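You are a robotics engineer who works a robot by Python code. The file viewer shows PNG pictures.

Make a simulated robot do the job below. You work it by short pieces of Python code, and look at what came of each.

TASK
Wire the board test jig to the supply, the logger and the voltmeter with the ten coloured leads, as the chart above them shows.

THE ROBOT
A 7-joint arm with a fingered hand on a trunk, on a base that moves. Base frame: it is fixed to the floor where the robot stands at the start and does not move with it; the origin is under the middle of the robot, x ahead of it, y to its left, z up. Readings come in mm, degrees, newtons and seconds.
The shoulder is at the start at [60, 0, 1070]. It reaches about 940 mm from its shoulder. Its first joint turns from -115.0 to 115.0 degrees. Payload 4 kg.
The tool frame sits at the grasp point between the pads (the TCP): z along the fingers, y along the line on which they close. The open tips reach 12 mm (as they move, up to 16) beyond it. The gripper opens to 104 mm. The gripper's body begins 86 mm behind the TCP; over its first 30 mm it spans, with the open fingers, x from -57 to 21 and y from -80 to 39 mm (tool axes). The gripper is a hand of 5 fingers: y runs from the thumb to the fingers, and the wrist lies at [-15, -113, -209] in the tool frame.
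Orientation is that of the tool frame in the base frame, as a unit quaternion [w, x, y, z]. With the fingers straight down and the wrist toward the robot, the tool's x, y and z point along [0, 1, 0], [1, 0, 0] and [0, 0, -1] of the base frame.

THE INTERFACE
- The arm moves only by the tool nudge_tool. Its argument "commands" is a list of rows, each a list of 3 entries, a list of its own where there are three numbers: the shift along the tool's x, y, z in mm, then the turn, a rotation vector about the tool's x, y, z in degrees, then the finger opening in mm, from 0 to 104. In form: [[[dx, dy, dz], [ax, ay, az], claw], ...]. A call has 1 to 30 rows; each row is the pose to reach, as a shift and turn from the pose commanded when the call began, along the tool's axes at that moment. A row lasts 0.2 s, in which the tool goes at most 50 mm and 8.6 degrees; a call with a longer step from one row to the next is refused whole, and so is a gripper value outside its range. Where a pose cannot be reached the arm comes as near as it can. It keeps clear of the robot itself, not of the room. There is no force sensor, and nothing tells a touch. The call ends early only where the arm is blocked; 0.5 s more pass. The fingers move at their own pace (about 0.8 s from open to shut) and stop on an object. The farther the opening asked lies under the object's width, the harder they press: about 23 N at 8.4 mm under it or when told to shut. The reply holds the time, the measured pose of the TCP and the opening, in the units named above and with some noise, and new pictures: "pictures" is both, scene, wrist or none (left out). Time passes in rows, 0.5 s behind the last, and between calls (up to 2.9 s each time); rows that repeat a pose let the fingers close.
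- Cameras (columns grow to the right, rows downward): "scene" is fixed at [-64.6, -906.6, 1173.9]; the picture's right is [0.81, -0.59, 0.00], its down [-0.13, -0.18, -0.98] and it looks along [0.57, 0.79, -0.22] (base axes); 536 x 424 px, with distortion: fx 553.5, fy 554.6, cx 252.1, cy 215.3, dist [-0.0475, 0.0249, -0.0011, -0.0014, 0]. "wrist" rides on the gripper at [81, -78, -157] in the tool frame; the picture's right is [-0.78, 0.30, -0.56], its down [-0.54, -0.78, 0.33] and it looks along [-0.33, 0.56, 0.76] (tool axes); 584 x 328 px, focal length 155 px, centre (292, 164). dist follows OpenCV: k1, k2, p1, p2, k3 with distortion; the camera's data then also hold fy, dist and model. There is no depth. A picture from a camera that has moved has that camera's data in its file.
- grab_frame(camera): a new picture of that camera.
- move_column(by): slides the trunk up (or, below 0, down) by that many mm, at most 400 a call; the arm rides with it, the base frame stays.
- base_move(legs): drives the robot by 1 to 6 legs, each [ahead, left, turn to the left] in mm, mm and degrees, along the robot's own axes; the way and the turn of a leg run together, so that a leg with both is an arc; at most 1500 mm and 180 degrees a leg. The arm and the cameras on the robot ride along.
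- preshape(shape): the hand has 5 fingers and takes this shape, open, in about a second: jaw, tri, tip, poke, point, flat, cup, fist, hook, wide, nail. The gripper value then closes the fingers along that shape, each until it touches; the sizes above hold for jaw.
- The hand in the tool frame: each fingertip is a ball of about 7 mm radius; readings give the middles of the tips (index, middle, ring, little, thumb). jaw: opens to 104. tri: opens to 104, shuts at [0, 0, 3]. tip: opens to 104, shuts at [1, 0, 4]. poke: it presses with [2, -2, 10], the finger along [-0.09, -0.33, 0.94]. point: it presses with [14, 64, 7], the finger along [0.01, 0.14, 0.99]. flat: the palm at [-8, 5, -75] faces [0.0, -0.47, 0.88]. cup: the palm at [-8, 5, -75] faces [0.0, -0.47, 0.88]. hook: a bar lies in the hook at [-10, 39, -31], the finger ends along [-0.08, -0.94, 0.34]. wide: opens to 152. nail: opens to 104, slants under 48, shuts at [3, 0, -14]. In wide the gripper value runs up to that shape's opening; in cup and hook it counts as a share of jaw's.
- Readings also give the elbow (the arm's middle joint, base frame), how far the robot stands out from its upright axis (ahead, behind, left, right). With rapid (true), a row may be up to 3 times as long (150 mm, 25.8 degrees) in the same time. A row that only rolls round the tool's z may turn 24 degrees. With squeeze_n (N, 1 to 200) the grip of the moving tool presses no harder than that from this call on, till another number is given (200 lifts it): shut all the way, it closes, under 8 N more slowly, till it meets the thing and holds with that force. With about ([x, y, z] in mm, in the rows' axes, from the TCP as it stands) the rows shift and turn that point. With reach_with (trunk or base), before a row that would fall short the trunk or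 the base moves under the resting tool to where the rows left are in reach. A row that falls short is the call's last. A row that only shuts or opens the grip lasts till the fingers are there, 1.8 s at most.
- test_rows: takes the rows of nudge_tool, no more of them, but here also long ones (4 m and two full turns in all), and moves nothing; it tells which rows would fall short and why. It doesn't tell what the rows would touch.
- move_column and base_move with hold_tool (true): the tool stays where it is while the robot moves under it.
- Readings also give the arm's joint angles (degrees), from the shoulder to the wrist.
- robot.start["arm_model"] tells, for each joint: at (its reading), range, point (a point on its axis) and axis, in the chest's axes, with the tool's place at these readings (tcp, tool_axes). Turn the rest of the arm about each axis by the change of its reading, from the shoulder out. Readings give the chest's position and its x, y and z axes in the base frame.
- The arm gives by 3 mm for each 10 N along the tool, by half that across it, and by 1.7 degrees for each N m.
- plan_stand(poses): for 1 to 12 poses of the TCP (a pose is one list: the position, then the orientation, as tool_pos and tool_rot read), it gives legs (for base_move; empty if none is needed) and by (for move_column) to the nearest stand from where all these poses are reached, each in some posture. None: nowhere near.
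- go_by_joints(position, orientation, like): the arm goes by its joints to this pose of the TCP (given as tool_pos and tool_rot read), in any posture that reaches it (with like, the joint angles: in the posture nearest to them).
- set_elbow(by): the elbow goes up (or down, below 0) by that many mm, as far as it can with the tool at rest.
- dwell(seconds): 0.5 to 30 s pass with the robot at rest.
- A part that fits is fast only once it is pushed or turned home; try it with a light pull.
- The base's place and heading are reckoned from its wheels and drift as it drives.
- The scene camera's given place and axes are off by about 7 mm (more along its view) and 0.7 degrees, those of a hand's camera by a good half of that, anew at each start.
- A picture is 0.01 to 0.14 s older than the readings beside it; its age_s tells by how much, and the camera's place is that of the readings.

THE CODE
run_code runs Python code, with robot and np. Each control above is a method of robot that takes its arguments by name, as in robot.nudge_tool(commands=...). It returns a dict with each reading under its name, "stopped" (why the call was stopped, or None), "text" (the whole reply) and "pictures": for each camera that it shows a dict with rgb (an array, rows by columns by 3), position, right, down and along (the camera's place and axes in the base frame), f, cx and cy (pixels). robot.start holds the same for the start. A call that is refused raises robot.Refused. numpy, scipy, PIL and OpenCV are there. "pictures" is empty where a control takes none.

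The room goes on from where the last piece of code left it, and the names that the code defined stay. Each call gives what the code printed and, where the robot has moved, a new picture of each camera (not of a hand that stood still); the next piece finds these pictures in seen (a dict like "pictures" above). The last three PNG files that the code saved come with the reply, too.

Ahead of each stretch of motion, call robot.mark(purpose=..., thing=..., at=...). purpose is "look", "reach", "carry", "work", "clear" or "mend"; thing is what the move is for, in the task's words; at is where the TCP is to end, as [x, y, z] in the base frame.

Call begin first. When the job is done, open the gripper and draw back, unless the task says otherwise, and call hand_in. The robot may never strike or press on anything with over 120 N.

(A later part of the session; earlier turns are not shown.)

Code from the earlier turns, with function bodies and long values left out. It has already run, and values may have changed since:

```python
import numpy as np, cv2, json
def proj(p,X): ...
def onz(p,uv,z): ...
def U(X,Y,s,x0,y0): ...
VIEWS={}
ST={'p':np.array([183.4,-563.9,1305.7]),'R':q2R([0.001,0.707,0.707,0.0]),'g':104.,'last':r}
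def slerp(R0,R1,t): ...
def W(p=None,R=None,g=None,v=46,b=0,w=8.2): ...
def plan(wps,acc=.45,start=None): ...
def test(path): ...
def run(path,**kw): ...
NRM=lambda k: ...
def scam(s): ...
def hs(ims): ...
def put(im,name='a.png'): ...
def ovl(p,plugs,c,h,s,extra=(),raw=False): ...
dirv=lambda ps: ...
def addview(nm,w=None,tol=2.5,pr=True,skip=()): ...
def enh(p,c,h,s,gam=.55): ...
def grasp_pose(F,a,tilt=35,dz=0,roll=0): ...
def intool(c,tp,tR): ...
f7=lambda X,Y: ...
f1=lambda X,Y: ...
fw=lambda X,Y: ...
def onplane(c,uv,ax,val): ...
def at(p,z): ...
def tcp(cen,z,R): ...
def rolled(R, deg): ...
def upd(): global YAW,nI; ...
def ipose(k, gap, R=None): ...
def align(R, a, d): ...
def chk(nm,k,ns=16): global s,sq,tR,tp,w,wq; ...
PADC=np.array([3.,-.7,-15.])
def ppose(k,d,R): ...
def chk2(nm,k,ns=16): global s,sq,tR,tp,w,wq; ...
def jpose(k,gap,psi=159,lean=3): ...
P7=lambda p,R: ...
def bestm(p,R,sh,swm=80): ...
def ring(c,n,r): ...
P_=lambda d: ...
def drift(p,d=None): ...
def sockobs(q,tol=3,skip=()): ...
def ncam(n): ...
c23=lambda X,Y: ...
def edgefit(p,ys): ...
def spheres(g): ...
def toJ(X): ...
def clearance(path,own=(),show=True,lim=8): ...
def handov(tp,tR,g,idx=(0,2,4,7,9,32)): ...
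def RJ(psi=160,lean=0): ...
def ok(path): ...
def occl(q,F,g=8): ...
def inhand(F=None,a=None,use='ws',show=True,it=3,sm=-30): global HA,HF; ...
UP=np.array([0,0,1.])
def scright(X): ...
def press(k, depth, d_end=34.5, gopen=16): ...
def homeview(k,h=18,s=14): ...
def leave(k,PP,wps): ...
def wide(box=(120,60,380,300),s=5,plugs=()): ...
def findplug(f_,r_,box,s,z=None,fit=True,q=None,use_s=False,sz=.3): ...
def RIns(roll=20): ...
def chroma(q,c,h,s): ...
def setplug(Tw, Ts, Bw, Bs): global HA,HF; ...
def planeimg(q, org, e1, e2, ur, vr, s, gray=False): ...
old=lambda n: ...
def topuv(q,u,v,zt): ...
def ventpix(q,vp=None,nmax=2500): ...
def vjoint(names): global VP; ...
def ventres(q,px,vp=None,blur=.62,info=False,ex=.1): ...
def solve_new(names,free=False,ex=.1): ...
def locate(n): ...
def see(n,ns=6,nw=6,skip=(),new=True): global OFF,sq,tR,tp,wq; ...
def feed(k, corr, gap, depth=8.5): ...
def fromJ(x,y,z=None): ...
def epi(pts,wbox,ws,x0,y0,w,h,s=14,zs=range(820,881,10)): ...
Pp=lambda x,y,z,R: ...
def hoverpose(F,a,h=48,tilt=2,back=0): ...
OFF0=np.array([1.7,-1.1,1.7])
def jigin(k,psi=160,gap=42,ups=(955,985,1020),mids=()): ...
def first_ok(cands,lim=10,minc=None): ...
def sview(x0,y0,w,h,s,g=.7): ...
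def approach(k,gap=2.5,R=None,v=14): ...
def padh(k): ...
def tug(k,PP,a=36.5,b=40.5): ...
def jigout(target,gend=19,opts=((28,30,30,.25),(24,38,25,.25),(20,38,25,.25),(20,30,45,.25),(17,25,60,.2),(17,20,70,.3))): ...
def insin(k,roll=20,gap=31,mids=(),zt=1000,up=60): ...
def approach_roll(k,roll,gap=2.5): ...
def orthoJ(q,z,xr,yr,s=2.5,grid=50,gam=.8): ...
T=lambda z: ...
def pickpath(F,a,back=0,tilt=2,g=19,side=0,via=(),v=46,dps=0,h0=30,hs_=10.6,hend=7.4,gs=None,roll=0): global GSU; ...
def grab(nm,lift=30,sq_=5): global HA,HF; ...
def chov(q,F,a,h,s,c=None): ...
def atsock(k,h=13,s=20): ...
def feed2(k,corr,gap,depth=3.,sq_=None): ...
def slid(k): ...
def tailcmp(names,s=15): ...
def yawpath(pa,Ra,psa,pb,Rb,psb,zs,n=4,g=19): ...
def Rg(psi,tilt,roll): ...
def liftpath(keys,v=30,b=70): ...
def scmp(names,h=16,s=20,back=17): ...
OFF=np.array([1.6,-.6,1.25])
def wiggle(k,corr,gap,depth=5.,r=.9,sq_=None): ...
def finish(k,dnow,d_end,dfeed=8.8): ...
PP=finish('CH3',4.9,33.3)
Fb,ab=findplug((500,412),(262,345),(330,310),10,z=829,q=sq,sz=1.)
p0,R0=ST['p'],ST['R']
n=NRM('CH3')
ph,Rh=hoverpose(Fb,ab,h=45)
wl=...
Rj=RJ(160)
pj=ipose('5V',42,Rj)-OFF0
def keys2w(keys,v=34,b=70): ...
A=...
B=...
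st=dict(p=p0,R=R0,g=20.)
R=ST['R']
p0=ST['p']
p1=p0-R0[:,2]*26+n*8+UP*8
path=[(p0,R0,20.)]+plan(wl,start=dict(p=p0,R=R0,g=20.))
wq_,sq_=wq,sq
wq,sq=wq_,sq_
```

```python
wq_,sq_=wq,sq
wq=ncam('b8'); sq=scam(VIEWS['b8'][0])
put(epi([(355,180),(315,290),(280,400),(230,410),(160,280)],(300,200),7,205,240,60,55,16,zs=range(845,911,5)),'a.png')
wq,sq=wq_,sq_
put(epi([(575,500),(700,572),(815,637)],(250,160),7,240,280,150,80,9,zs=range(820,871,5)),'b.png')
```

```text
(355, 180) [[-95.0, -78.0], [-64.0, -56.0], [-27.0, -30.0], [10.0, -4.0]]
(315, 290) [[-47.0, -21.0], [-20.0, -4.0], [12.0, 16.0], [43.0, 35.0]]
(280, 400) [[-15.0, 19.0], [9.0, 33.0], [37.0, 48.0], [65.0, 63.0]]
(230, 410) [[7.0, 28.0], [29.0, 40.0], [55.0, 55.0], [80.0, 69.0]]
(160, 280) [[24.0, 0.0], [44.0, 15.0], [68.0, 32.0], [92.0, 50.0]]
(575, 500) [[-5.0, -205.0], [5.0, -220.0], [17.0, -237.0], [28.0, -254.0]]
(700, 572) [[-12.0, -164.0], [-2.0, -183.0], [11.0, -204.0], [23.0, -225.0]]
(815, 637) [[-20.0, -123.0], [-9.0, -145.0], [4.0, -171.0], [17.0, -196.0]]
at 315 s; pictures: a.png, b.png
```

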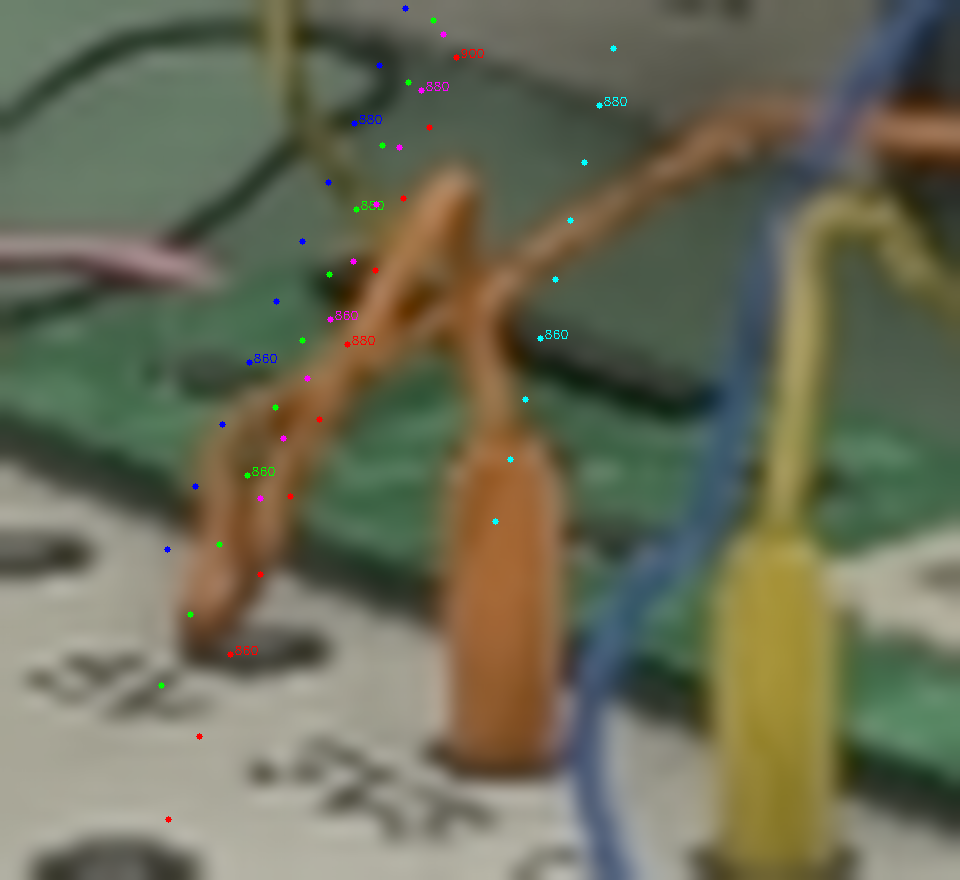

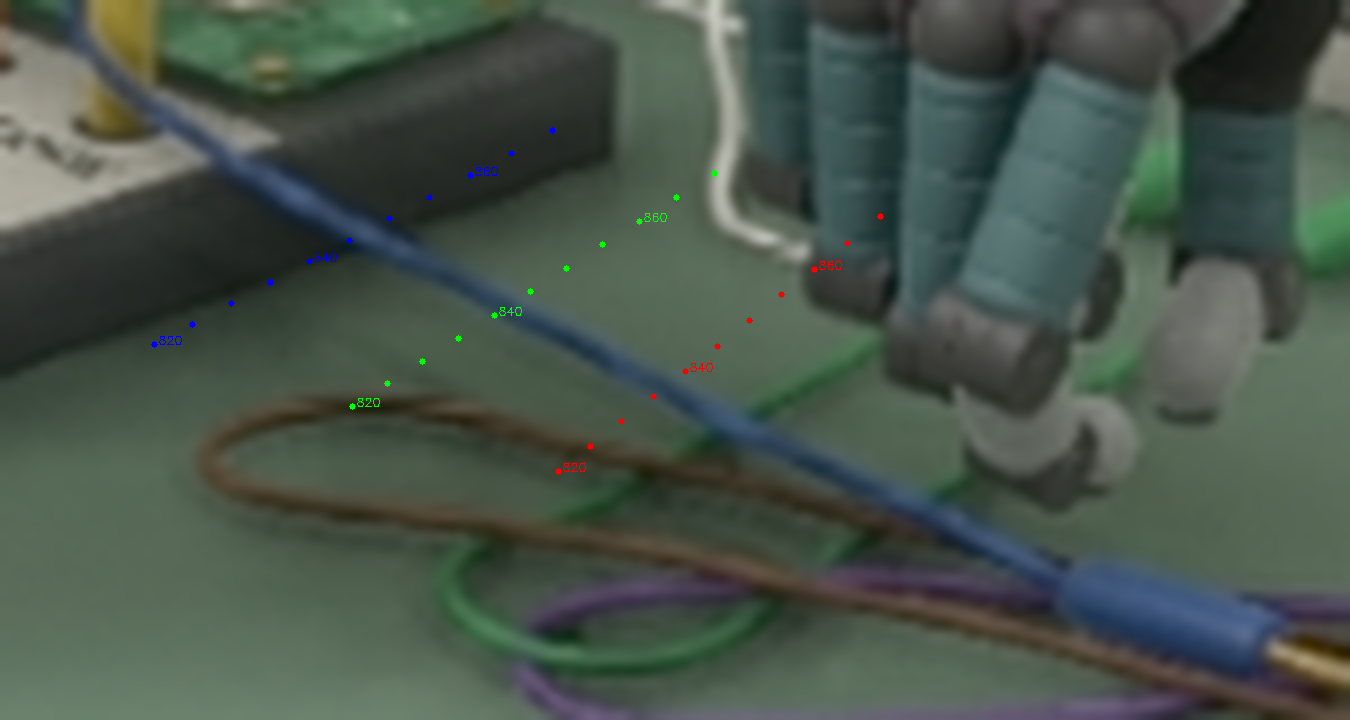

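```python
Rq=Rg(YAW-122,0,-8); pq=fromJ(-2,6,900)-Rq@PADC-OFF0; p,R=ST['p'],ST['R']
path=plan([W(at(p+(pq-p)*.2,925),slerp(R,Rq,.15),18,b=50),W(at(p+(pq-p)*.85,935),slerp(R,Rq,.9),16,b=35),W(pq,Rq,16,v=20)])
ok(path); clearance(path,lim=15)
robot.mark(purpose='reach',thing='orange slack over the 5V socket',at=[float(v) for v in fromJ(0,8,842)])
run(path)
see('b13',8,5)
put(hs([wide((230,120,350,260),7),sview(195,235,80,75,11)]))
```

```text
12 rows; near: {}
t=318.4 cmd=[ 426.7 -112.7  883.3] d=[ 2.8 -0.5  2.5] dr=[-0.   0.5 -0.2] gw=16.8 idx=[  3.1  16.  -12.3] th=[  2.3 -16.4 -14.7] q=[ 38  65  46  98 146 -64  48] ch=1202.8 
b13 OFF [ 1.7 -2.   2.4] dR [0.1 0.6 0.1] nsock 2 vents []
at 318 s; pictures: scene, wrist, a.png
```

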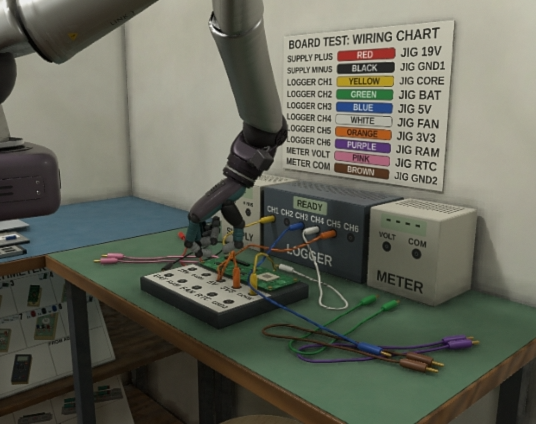

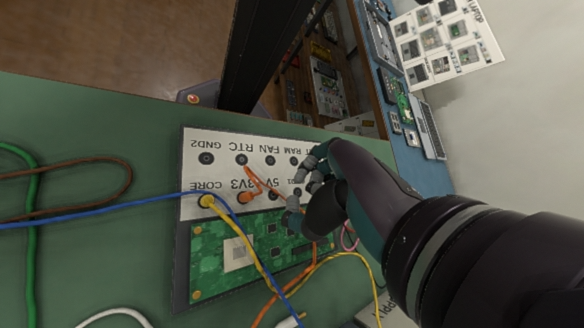

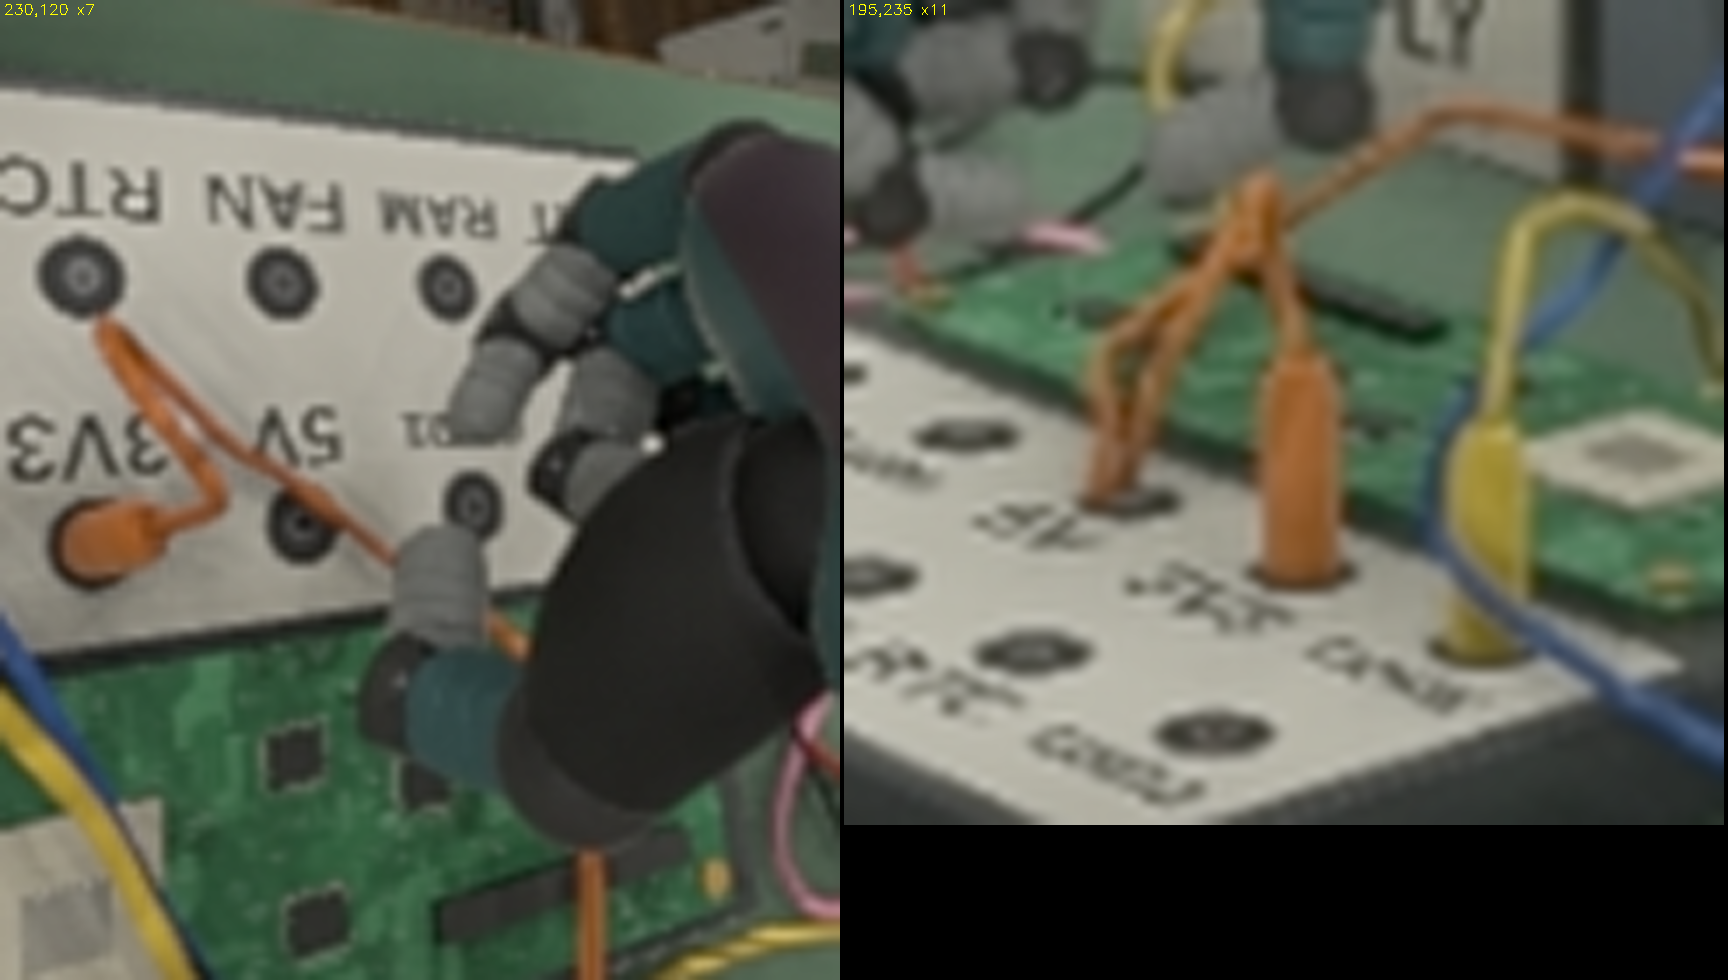

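```python
put(epi([(100,322),(190,405),(245,452),(320,503),(390,558),(515,648)],(230,120),7,205,250,35,40,26,zs=range(845,881,5)),'a.png')
w8=ncam('b8')
for px in [(190,405),(245,452),(320,503),(390,558),(515,648)]:
    u=U(*px,7,230,120); line=np.array([U(*p_,7,300,200) for p_ in ((355,180),(315,290),(280,400),(230,410))]); best=None
    for z in np.arange(845,880,.25):
        X=onz(wq,u,z); v=proj(w8,X)[0]
        for i in range(3):
            d=line[i+1]-line[i]; t=np.clip((v-line[i])@d/(d@d),0,1); e=np.linalg.norm(v-line[i]-t*d)
            if best is None or e<best[0]: best=(e,z,toJ(X)[:2].round(1))
    print(px,best)
```

```text
(100, 322) [[-48.0, -34.0], [-44.0, -38.0], [-40.0, -43.0], [-35.0, -49.0]]
(190, 405) [[-29.0, -14.0], [-27.0, -20.0], [-24.0, -27.0], [-21.0, -34.0]]
(245, 452) [[-18.0, -2.0], [-16.0, -9.0], [-14.0, -17.0], [-12.0, -25.0]]
(320, 503) [[-5.0, 16.0], [-4.0, 8.0], [-3.0, -2.0], [-2.0, -12.0]]
(390, 558) [[9.0, 33.0], [9.0, 24.0], [9.0, 13.0], [8.0, 2.0]]
(515, 648) [[35.0, 66.0], [33.0, 54.0], [30.0, 40.0], [28.0, 27.0]]
(190, 405) (np.float64(0.04876058876640374), np.float64(861.5), array([-23.5, -27.8]))
(245, 452) (np.float64(0.007983966452349849), np.float64(864.25), array([-13.8, -18.6]))
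(320, 503) (np.float64(0.012639420331673217), np.float64(859.25), array([-3.5, -1.6]))
(390, 558) (np.float64(0.010690623704849689), np.float64(859.0), array([ 8.7, 13.1]))
(515, 648) (np.float64(0.01730106159344378), np.float64(857.0), array([30.5, 42.6]))
at 318 s; pictures: a.png
```

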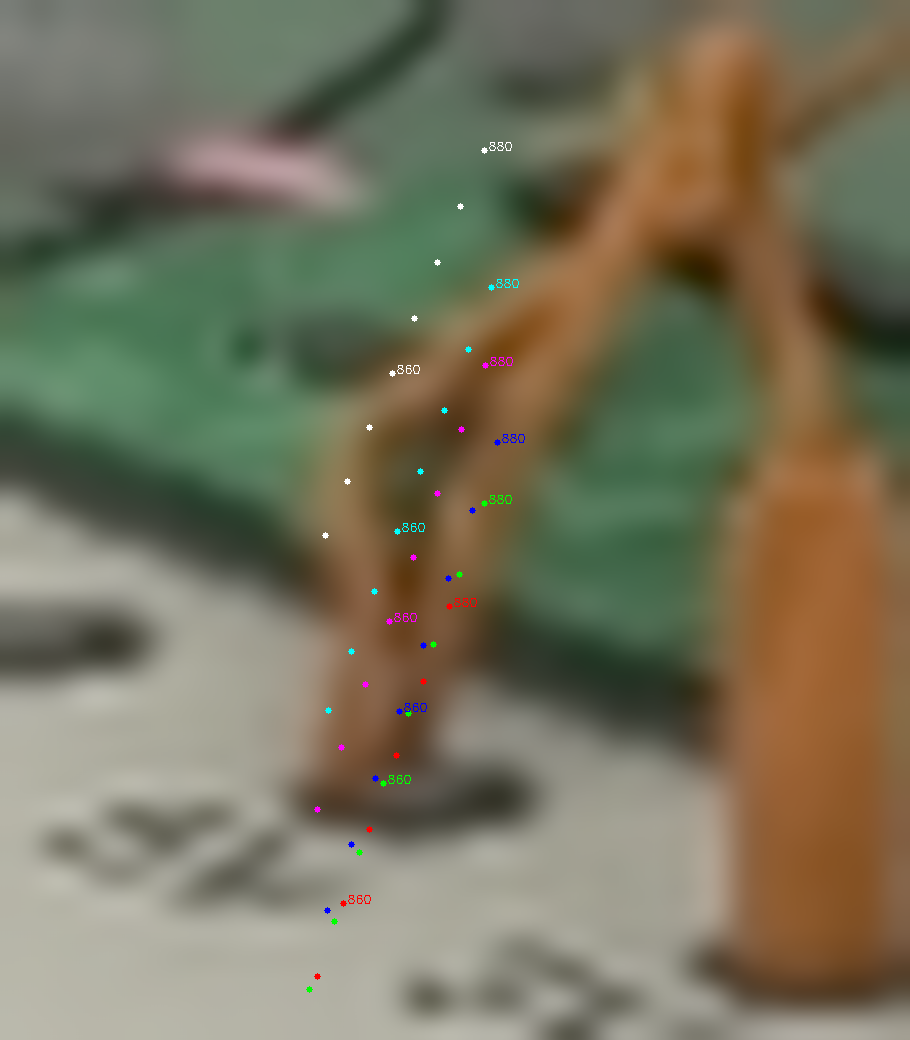

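```python
Rq=Rg(YAW-126,0,-12); T=lambda x,y,z:fromJ(x,y,z)-Rq@PADC-OFF
path=plan([W(T(-2,2,868),Rq,15,v=16,b=4),W(T(-2,2,856.6),Rq,15,v=5)]); clearance(path,lim=10); run(path)
p=ST['p']; run([(p,Rq,0.),(p,Rq,0.)],squeeze_n=7)
robot.mark(purpose='carry',thing='orange slack, behind the socket row',at=[float(v) for v in T(88,48,872)])
path=plan([W(T(6,10,885),Rq,0,v=16,b=14),W(T(88,48,885),Rq,0,v=24,b=8),W(T(88,48,874),Rq,0,v=10)]); clearance(path,lim=10); run(path)
see('b14',2,2)
put(hs([wide((200,100,380,290),5),sview(195,215,110,95,9)]))
```

```text
5 rows; near: {'jig': (-0.6, 4, (3, 14, -14)), 'board': (-2.1, 4, (1, -33, -13))}
t=319.8 cmd=[ 428.2 -116.5  839.4] d=[ 1.2 -0.4  3.2] dr=[ 0.   0.4 -0.3] gw=16.8 idx=[  2.6  14.9 -14.4] th=[  2.2 -14.8 -15.2] q=[ 37  68  42  99 142 -54  53] ch=1202.9 
t=322.0 cmd=[ 428.2 -116.5  839.4] d=[ 1.1 -0.8  2.1] dr=[-0.1  0.3 -0.4] gw=0.0 idx=[  4.1   2.5 -14.5] th=[  2.1  -7.  -16.8] q=[ 37  68  42  99 142 -54  52] ch=1202.8 
8 rows; near: {'jig': (7.4, 0, (3, 11, -14)), 'board': (4.5, 0, (1, -30, -13))}
t=324.1 cmd=[513.1 -61.6 856.8] d=[ 0.9 -2.   0.7] dr=[ 0.   0.4 -0.4] gw=0.0 idx=[  3.9   2.3 -13.6] th=[  2.1  -7.  -16.8] q=[ 28  74  48  82 143 -65  56] ch=1202.6 
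b14 OFF [ 0.6 -1.3  2.4] dR [ 0.   0.5 -0.3] nsock 5 vents []
at 324 s; pictures: scene, wrist, a.png
```

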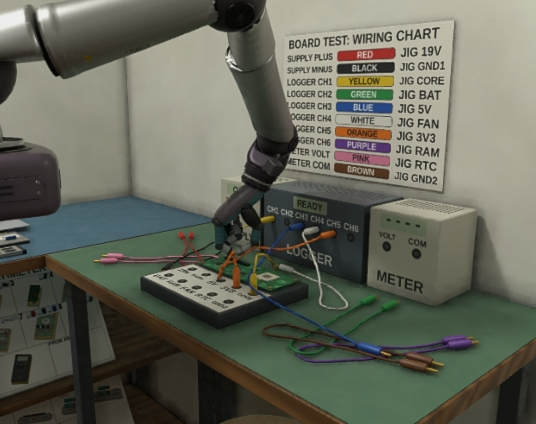

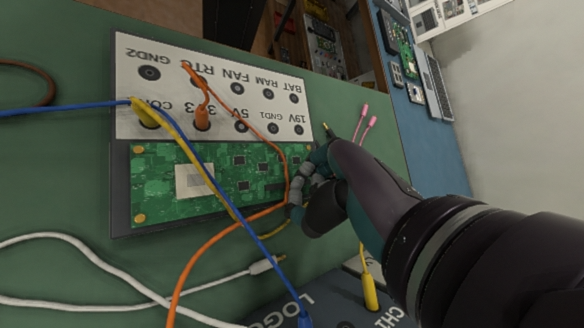

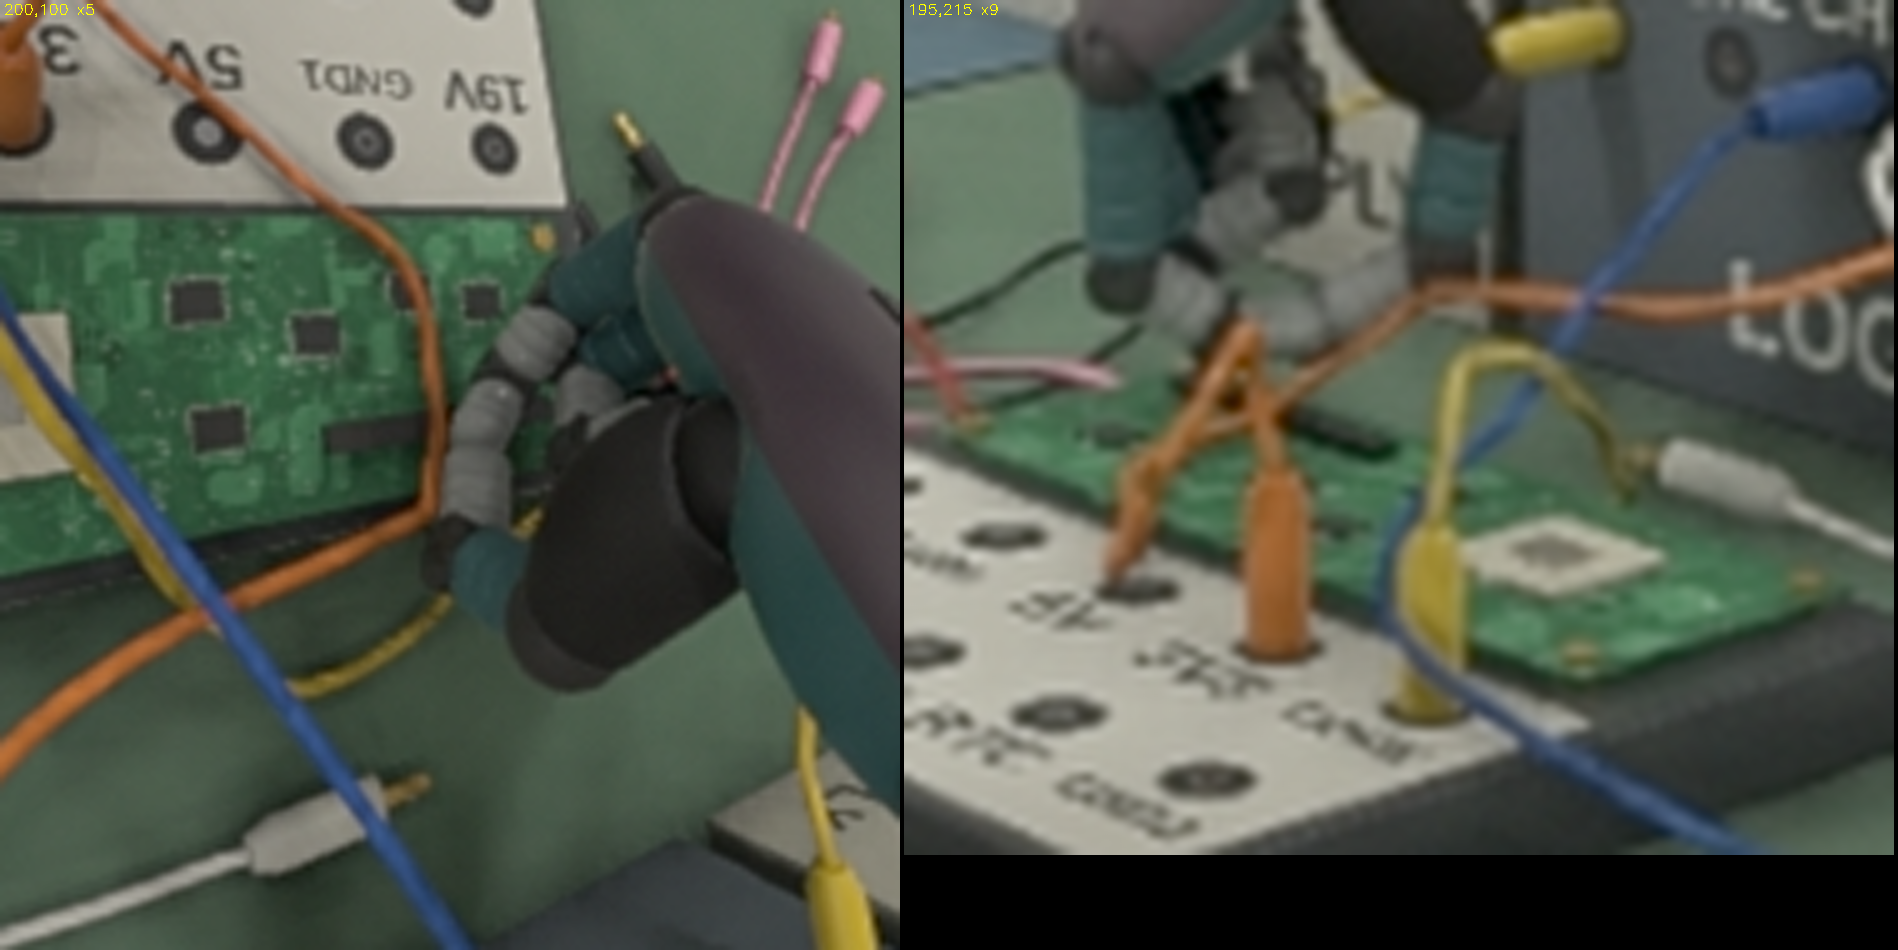

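```python
see('b14',10,5)
put(epi([(100,5),(235,125),(340,215),(405,265),(435,400),(428,510),(320,562)],(200,100),5,205,235,75,55,19,zs=range(845,891,5)),'a.png')
```

```text
b14 OFF [ 0.6 -1.3  2.4] dR [ 0.   0.5 -0.3] nsock 5 vents []
(100, 5) [[-45.0, -19.0], [-35.0, -21.0], [-23.0, -24.0], [-11.0, -26.0]]
(235, 125) [[-13.0, 14.0], [-5.0, 9.0], [3.0, 3.0], [12.0, -2.0]]
(340, 215) [[14.0, 42.0], [19.0, 35.0], [25.0, 27.0], [32.0, 19.0]]
(405, 265) [[30.0, 62.0], [34.0, 53.0], [39.0, 43.0], [43.0, 33.0]]
(435, 400) [[73.0, 66.0], [73.0, 57.0], [74.0, 46.0], [75.0, 36.0]]
(428, 510) [[105.0, 58.0], [103.0, 50.0], [100.0, 40.0], [98.0, 30.0]]
(320, 562) [[113.0, 23.0], [110.0, 18.0], [107.0, 11.0], [104.0, 5.0]]
at 324 s; pictures: a.png
```

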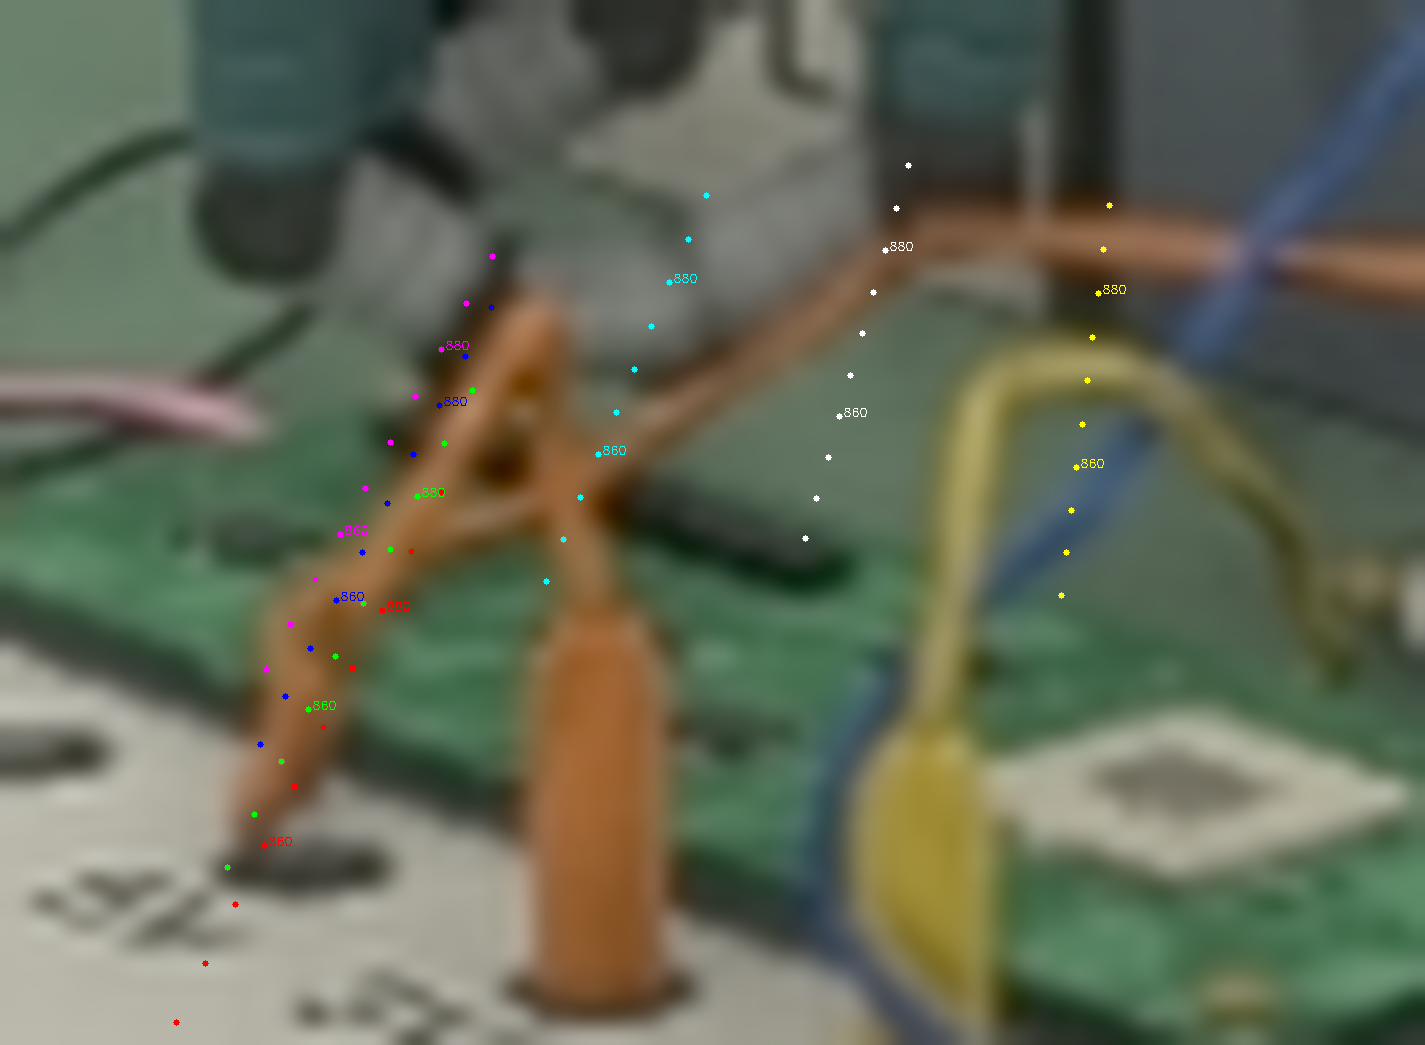

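```python
Q=(onz(wq,U(435,400,5,200,100),860)*.45+onz(wq,U(428,510,5,200,100),880)*.55); print(toJ(Q),Q)
Rq=Rg(YAW-36,0,0); T=lambda P,dz=0:P+UP*dz-Rq@PADC-OFF0; p,R=ST['p'],ST['R']
path=plan([W(p+UP*32+dirv(YAW+60)*6,slerp(R,Rq,.2),10,v=20,b=12),W(T(Q,34),Rq,18,b=10),W(T(Q,-2.5),Rq,18,v=10)]); clearance(path,lim=12); ok(path)
robot.mark(purpose='mend',thing='orange slack over the 5V socket',at=[float(v) for v in path[-1][0]])
run(path,squeeze_n=200)
see('b15',3,3)
put(hs([ovl(wq,[],Q,36,10,[('pt',[Q],(255,0,0))]),ovl(sq,[],Q,30,12,[('pt',[Q],(255,0,0))])]))
```

```text
[87.22 37.34 24.95] [511.42 -75.67 871.  ]
16 rows; near: {'jig': (11.7, 15, (1, -35, -13)), 'board': (4.4, 15, (1, -35, -13))}
t=328.3 cmd=[506.8 -73.7 851.8] d=[ 1.1 -0.3  1.6] dr=[-0.1  0.5 -0.1] gw=17.2 idx=[  3.9  16.4 -14.4] th=[  3.2 -17.5 -14.9] q=[ 14  75  45  83 112 -87  -5] ch=1201.4 
b15 OFF [ 0.8 -0.5  2.2] dR [-0.1  0.5  0. ] nsock 1 vents []
at 328 s; pictures: scene, wrist, a.png
```

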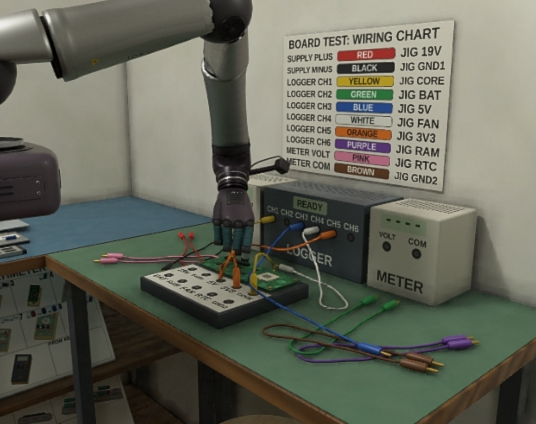

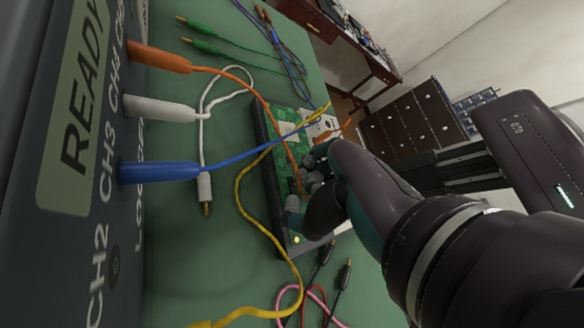

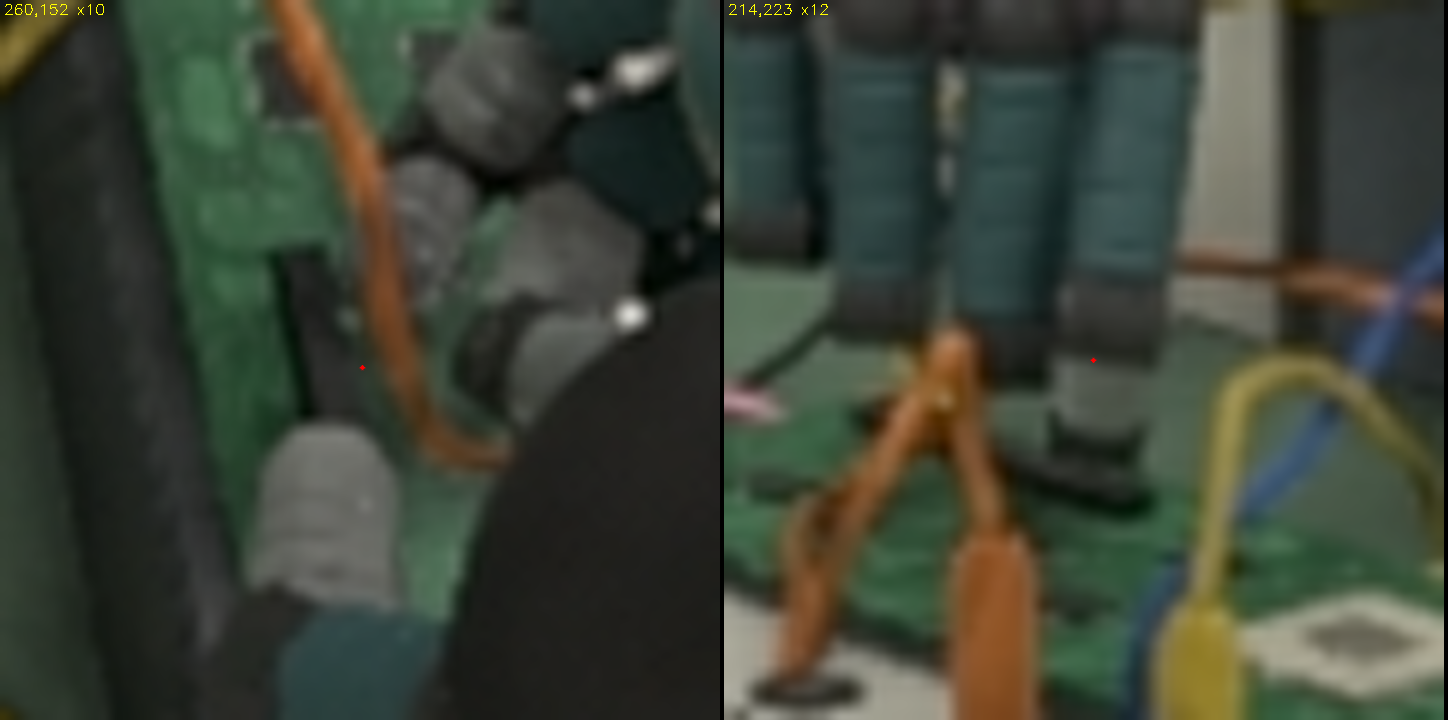

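```python
p=ST['p']; run([(p,Rq,0.),(p,Rq,0.)],squeeze_n=7)
R2=Rg(YAW-25,0,0)
path=plan([W(Pp(98,48,915,Rq),Rq,0,v=18,b=20),W(Pp(152,100,928,R2),R2,0,v=20)]); clearance(path,lim=12)
robot.mark(purpose='carry',thing='orange slack, behind the socket row',at=[float(v) for v in path[-1][0]])
run(path)
see('b16',2,2)
put(hs([wide((240,80,400,290),4.5),sview(195,205,110,105,9)]))
```

```text
t=330.4 cmd=[506.8 -73.7 851.8] d=[ 0.6 -1.3  1.6] dr=[-0.1  0.5 -0.1] gw=0.0 idx=[  4.3   3.5 -12.2] th=[  2.3  -6.2 -13.6] q=[ 14  75  45  83 112 -87  -5] ch=1201.4 
8 rows; near: {'board': (11.8, 0, (1, -30, -13))}
t=332.9 cmd=[565.7  -6.  910.8] d=[ 2.  -1.3  1. ] dr=[ 0.2  0.3 -0. ] gw=0.0 idx=[  3.8   4.2 -12.9] th=[  2.4  -6.7 -14.5] q=[  5  73  48  71 112 -94 -18] ch=1201.4 
b16 OFF [ 2.1 -0.7  2.3] dR [0.4 0.4 0.1] nsock 0 vents [(0, 800, -86, 3.5), (1, 800, -25, 3.4)]
at 335 s; pictures: scene, wrist, a.png
```

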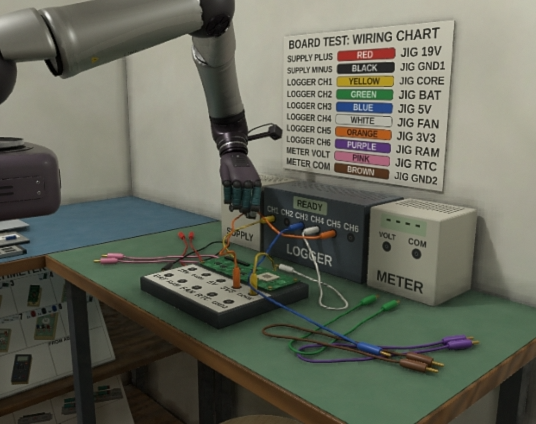

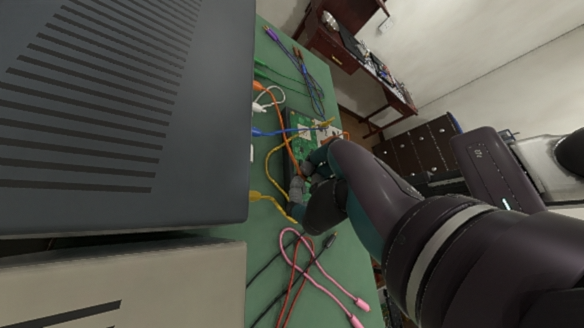

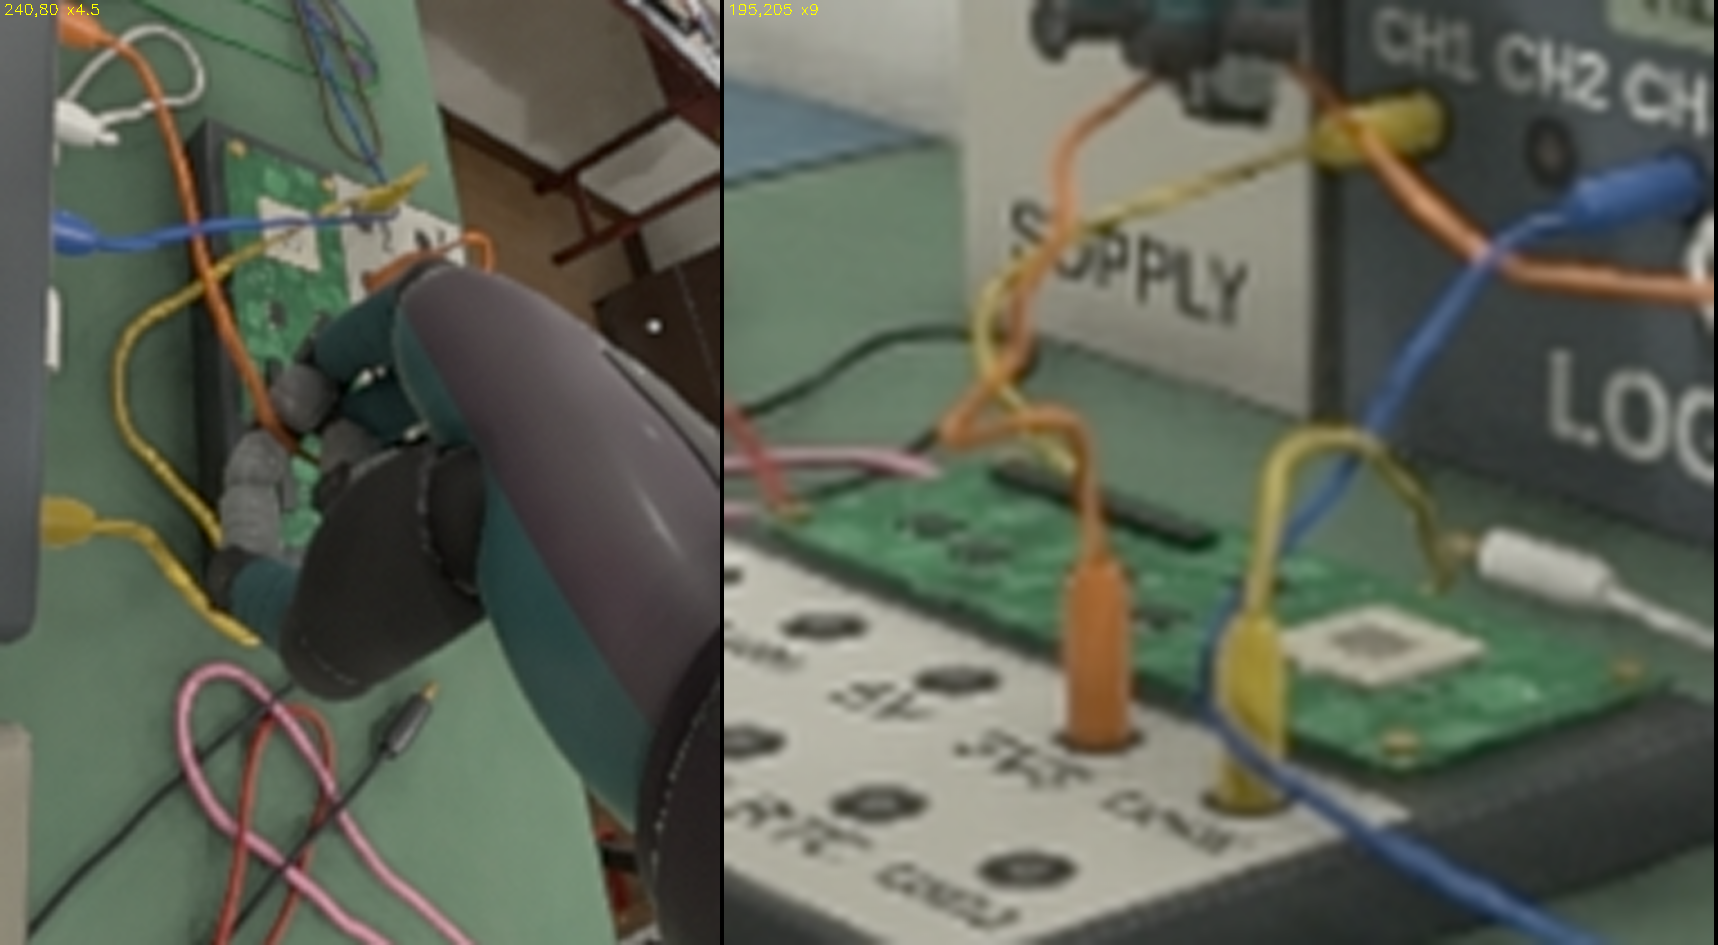

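```python
path=plan([W(Pp(172,128,922,R2),R2,0,v=14)]); clearance(path,lim=14); run(path)
see('b17',1,1)
put(hs([wide((240,80,400,290),4.5),sview(195,205,110,105,9)]))
```

```text
4 rows; near: {}
t=337.9 cmd=[581.5  24.1 904.7] d=[ 2.6 -3.3  0.7] dr=[ 0.4  0.3 -0.3] gw=0.0 idx=[  3.8   4.2 -12.9] th=[  2.4  -4.9 -14.5] q=[  0  77  48  63 112 -96 -20] ch=1201.4 
b17 OFF [ 2.8 -2.1  1.9] dR [0.4 0.3 0.1] nsock 0 vents [(0, 800, -82, 5.0), (1, 800, -23, 4.3)]
at 339 s; pictures: scene, wrist, a.png
```

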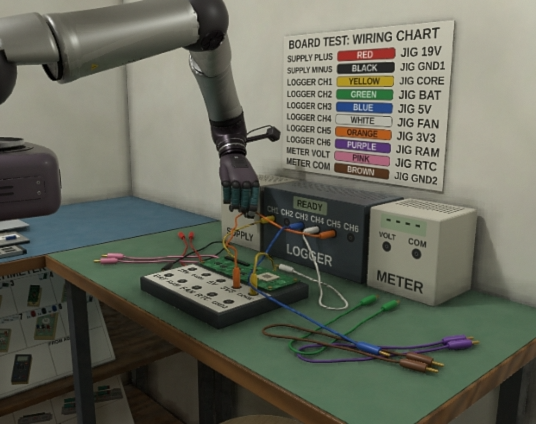

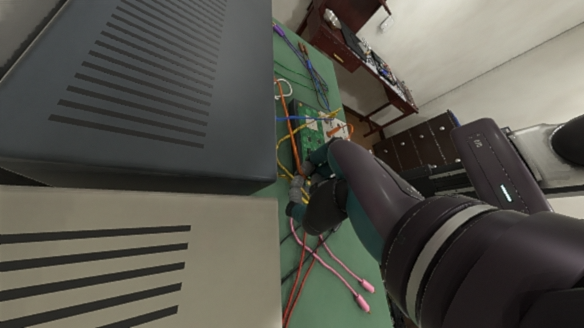

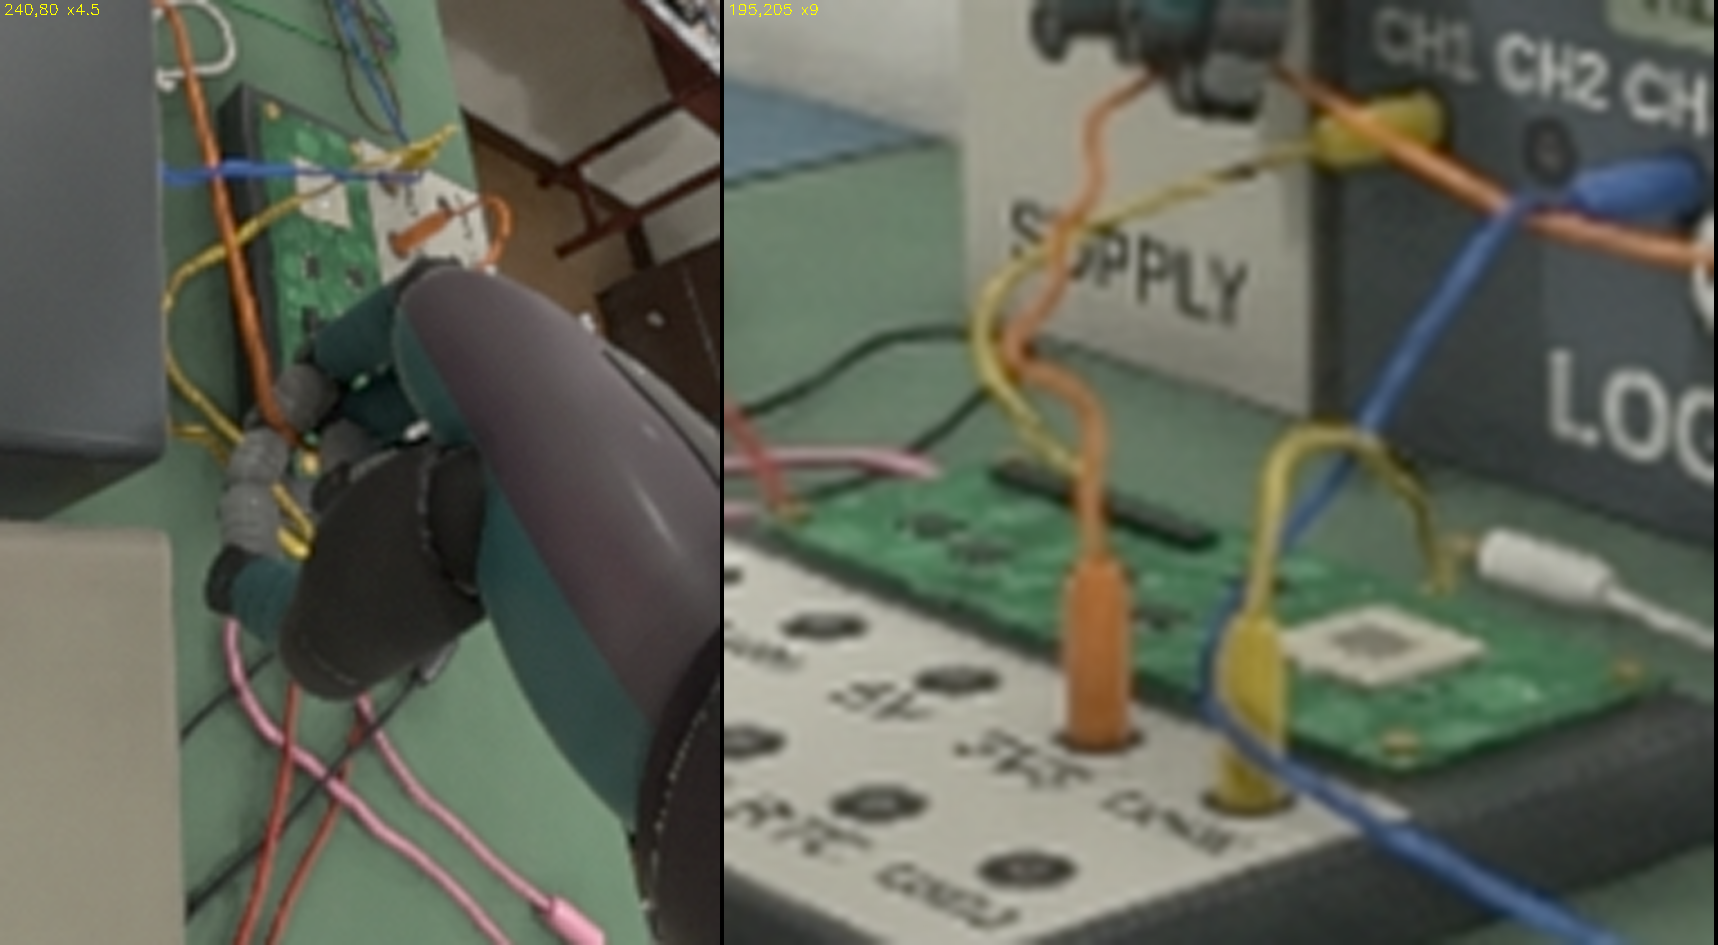

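```python
w12=ncam('b12'); Qb=onz(w12,U(575,500,7,250,160),836.5)*.75+onz(w12,U(700,572,7,250,160),841.5)*.25; print(toJ(Qb),Qb[2])
Rq=Rg(YAW-82,0,0); pq=Qb+UP*32-Rq@PADC-OFF0
p,R=ST['p'],ST['R']; pa=p+R[:,1]*14-UP*2
rows=[(p+R[:,1]*6,R,72.),(pa,R,72.),(pa+UP*8,R,72.)]
path=rows+plan([W(pa+UP*45+dirv(YAW+180)*10,R,60,v=20,b=20),W(at(pa+(pq-pa)*.7,955),slerp(R,Rq,.7),24,b=70),W(pq,Rq,17)],start=dict(p=rows[-1][0],R=R,g=72.))
clearance(path,lim=10); ok(path)
robot.mark(purpose='reach',thing='blue lead, by its cord',at=[float(v) for v in pq-UP*32])
run(path,squeeze_n=200)
see('b18',4,4)
put(sview(180,205,170,115,8),'a.png'); put(hs([ovl(wq,[],Qb,50,7,[('pt',[Qb],(255,0,0))]),ovl(sq,[],Qb,50,7,[('pt',[Qb],(255,0,0))])]),'b.png')
```

```text
[   2.21 -208.72   -8.3 ] 837.75
15 rows; near: {}
t=345.0 cmd=[ 448.6 -325.2  853. ] d=[ 0.8 -1.4  0.4] dr=[ 0.4  0.5 -0.2] gw=17.5 idx=[  2.8  15.4 -13. ] th=[  3.6 -17.1 -15.2] q=[ 44  74  39  78 124 -85  -2] ch=1201.5 
b18 OFF [ 1.3 -2.1  0.8] dR [0.3 0.5 0.1] nsock 0 vents []
at 345 s; pictures: scene, wrist, a.png, b.png
```

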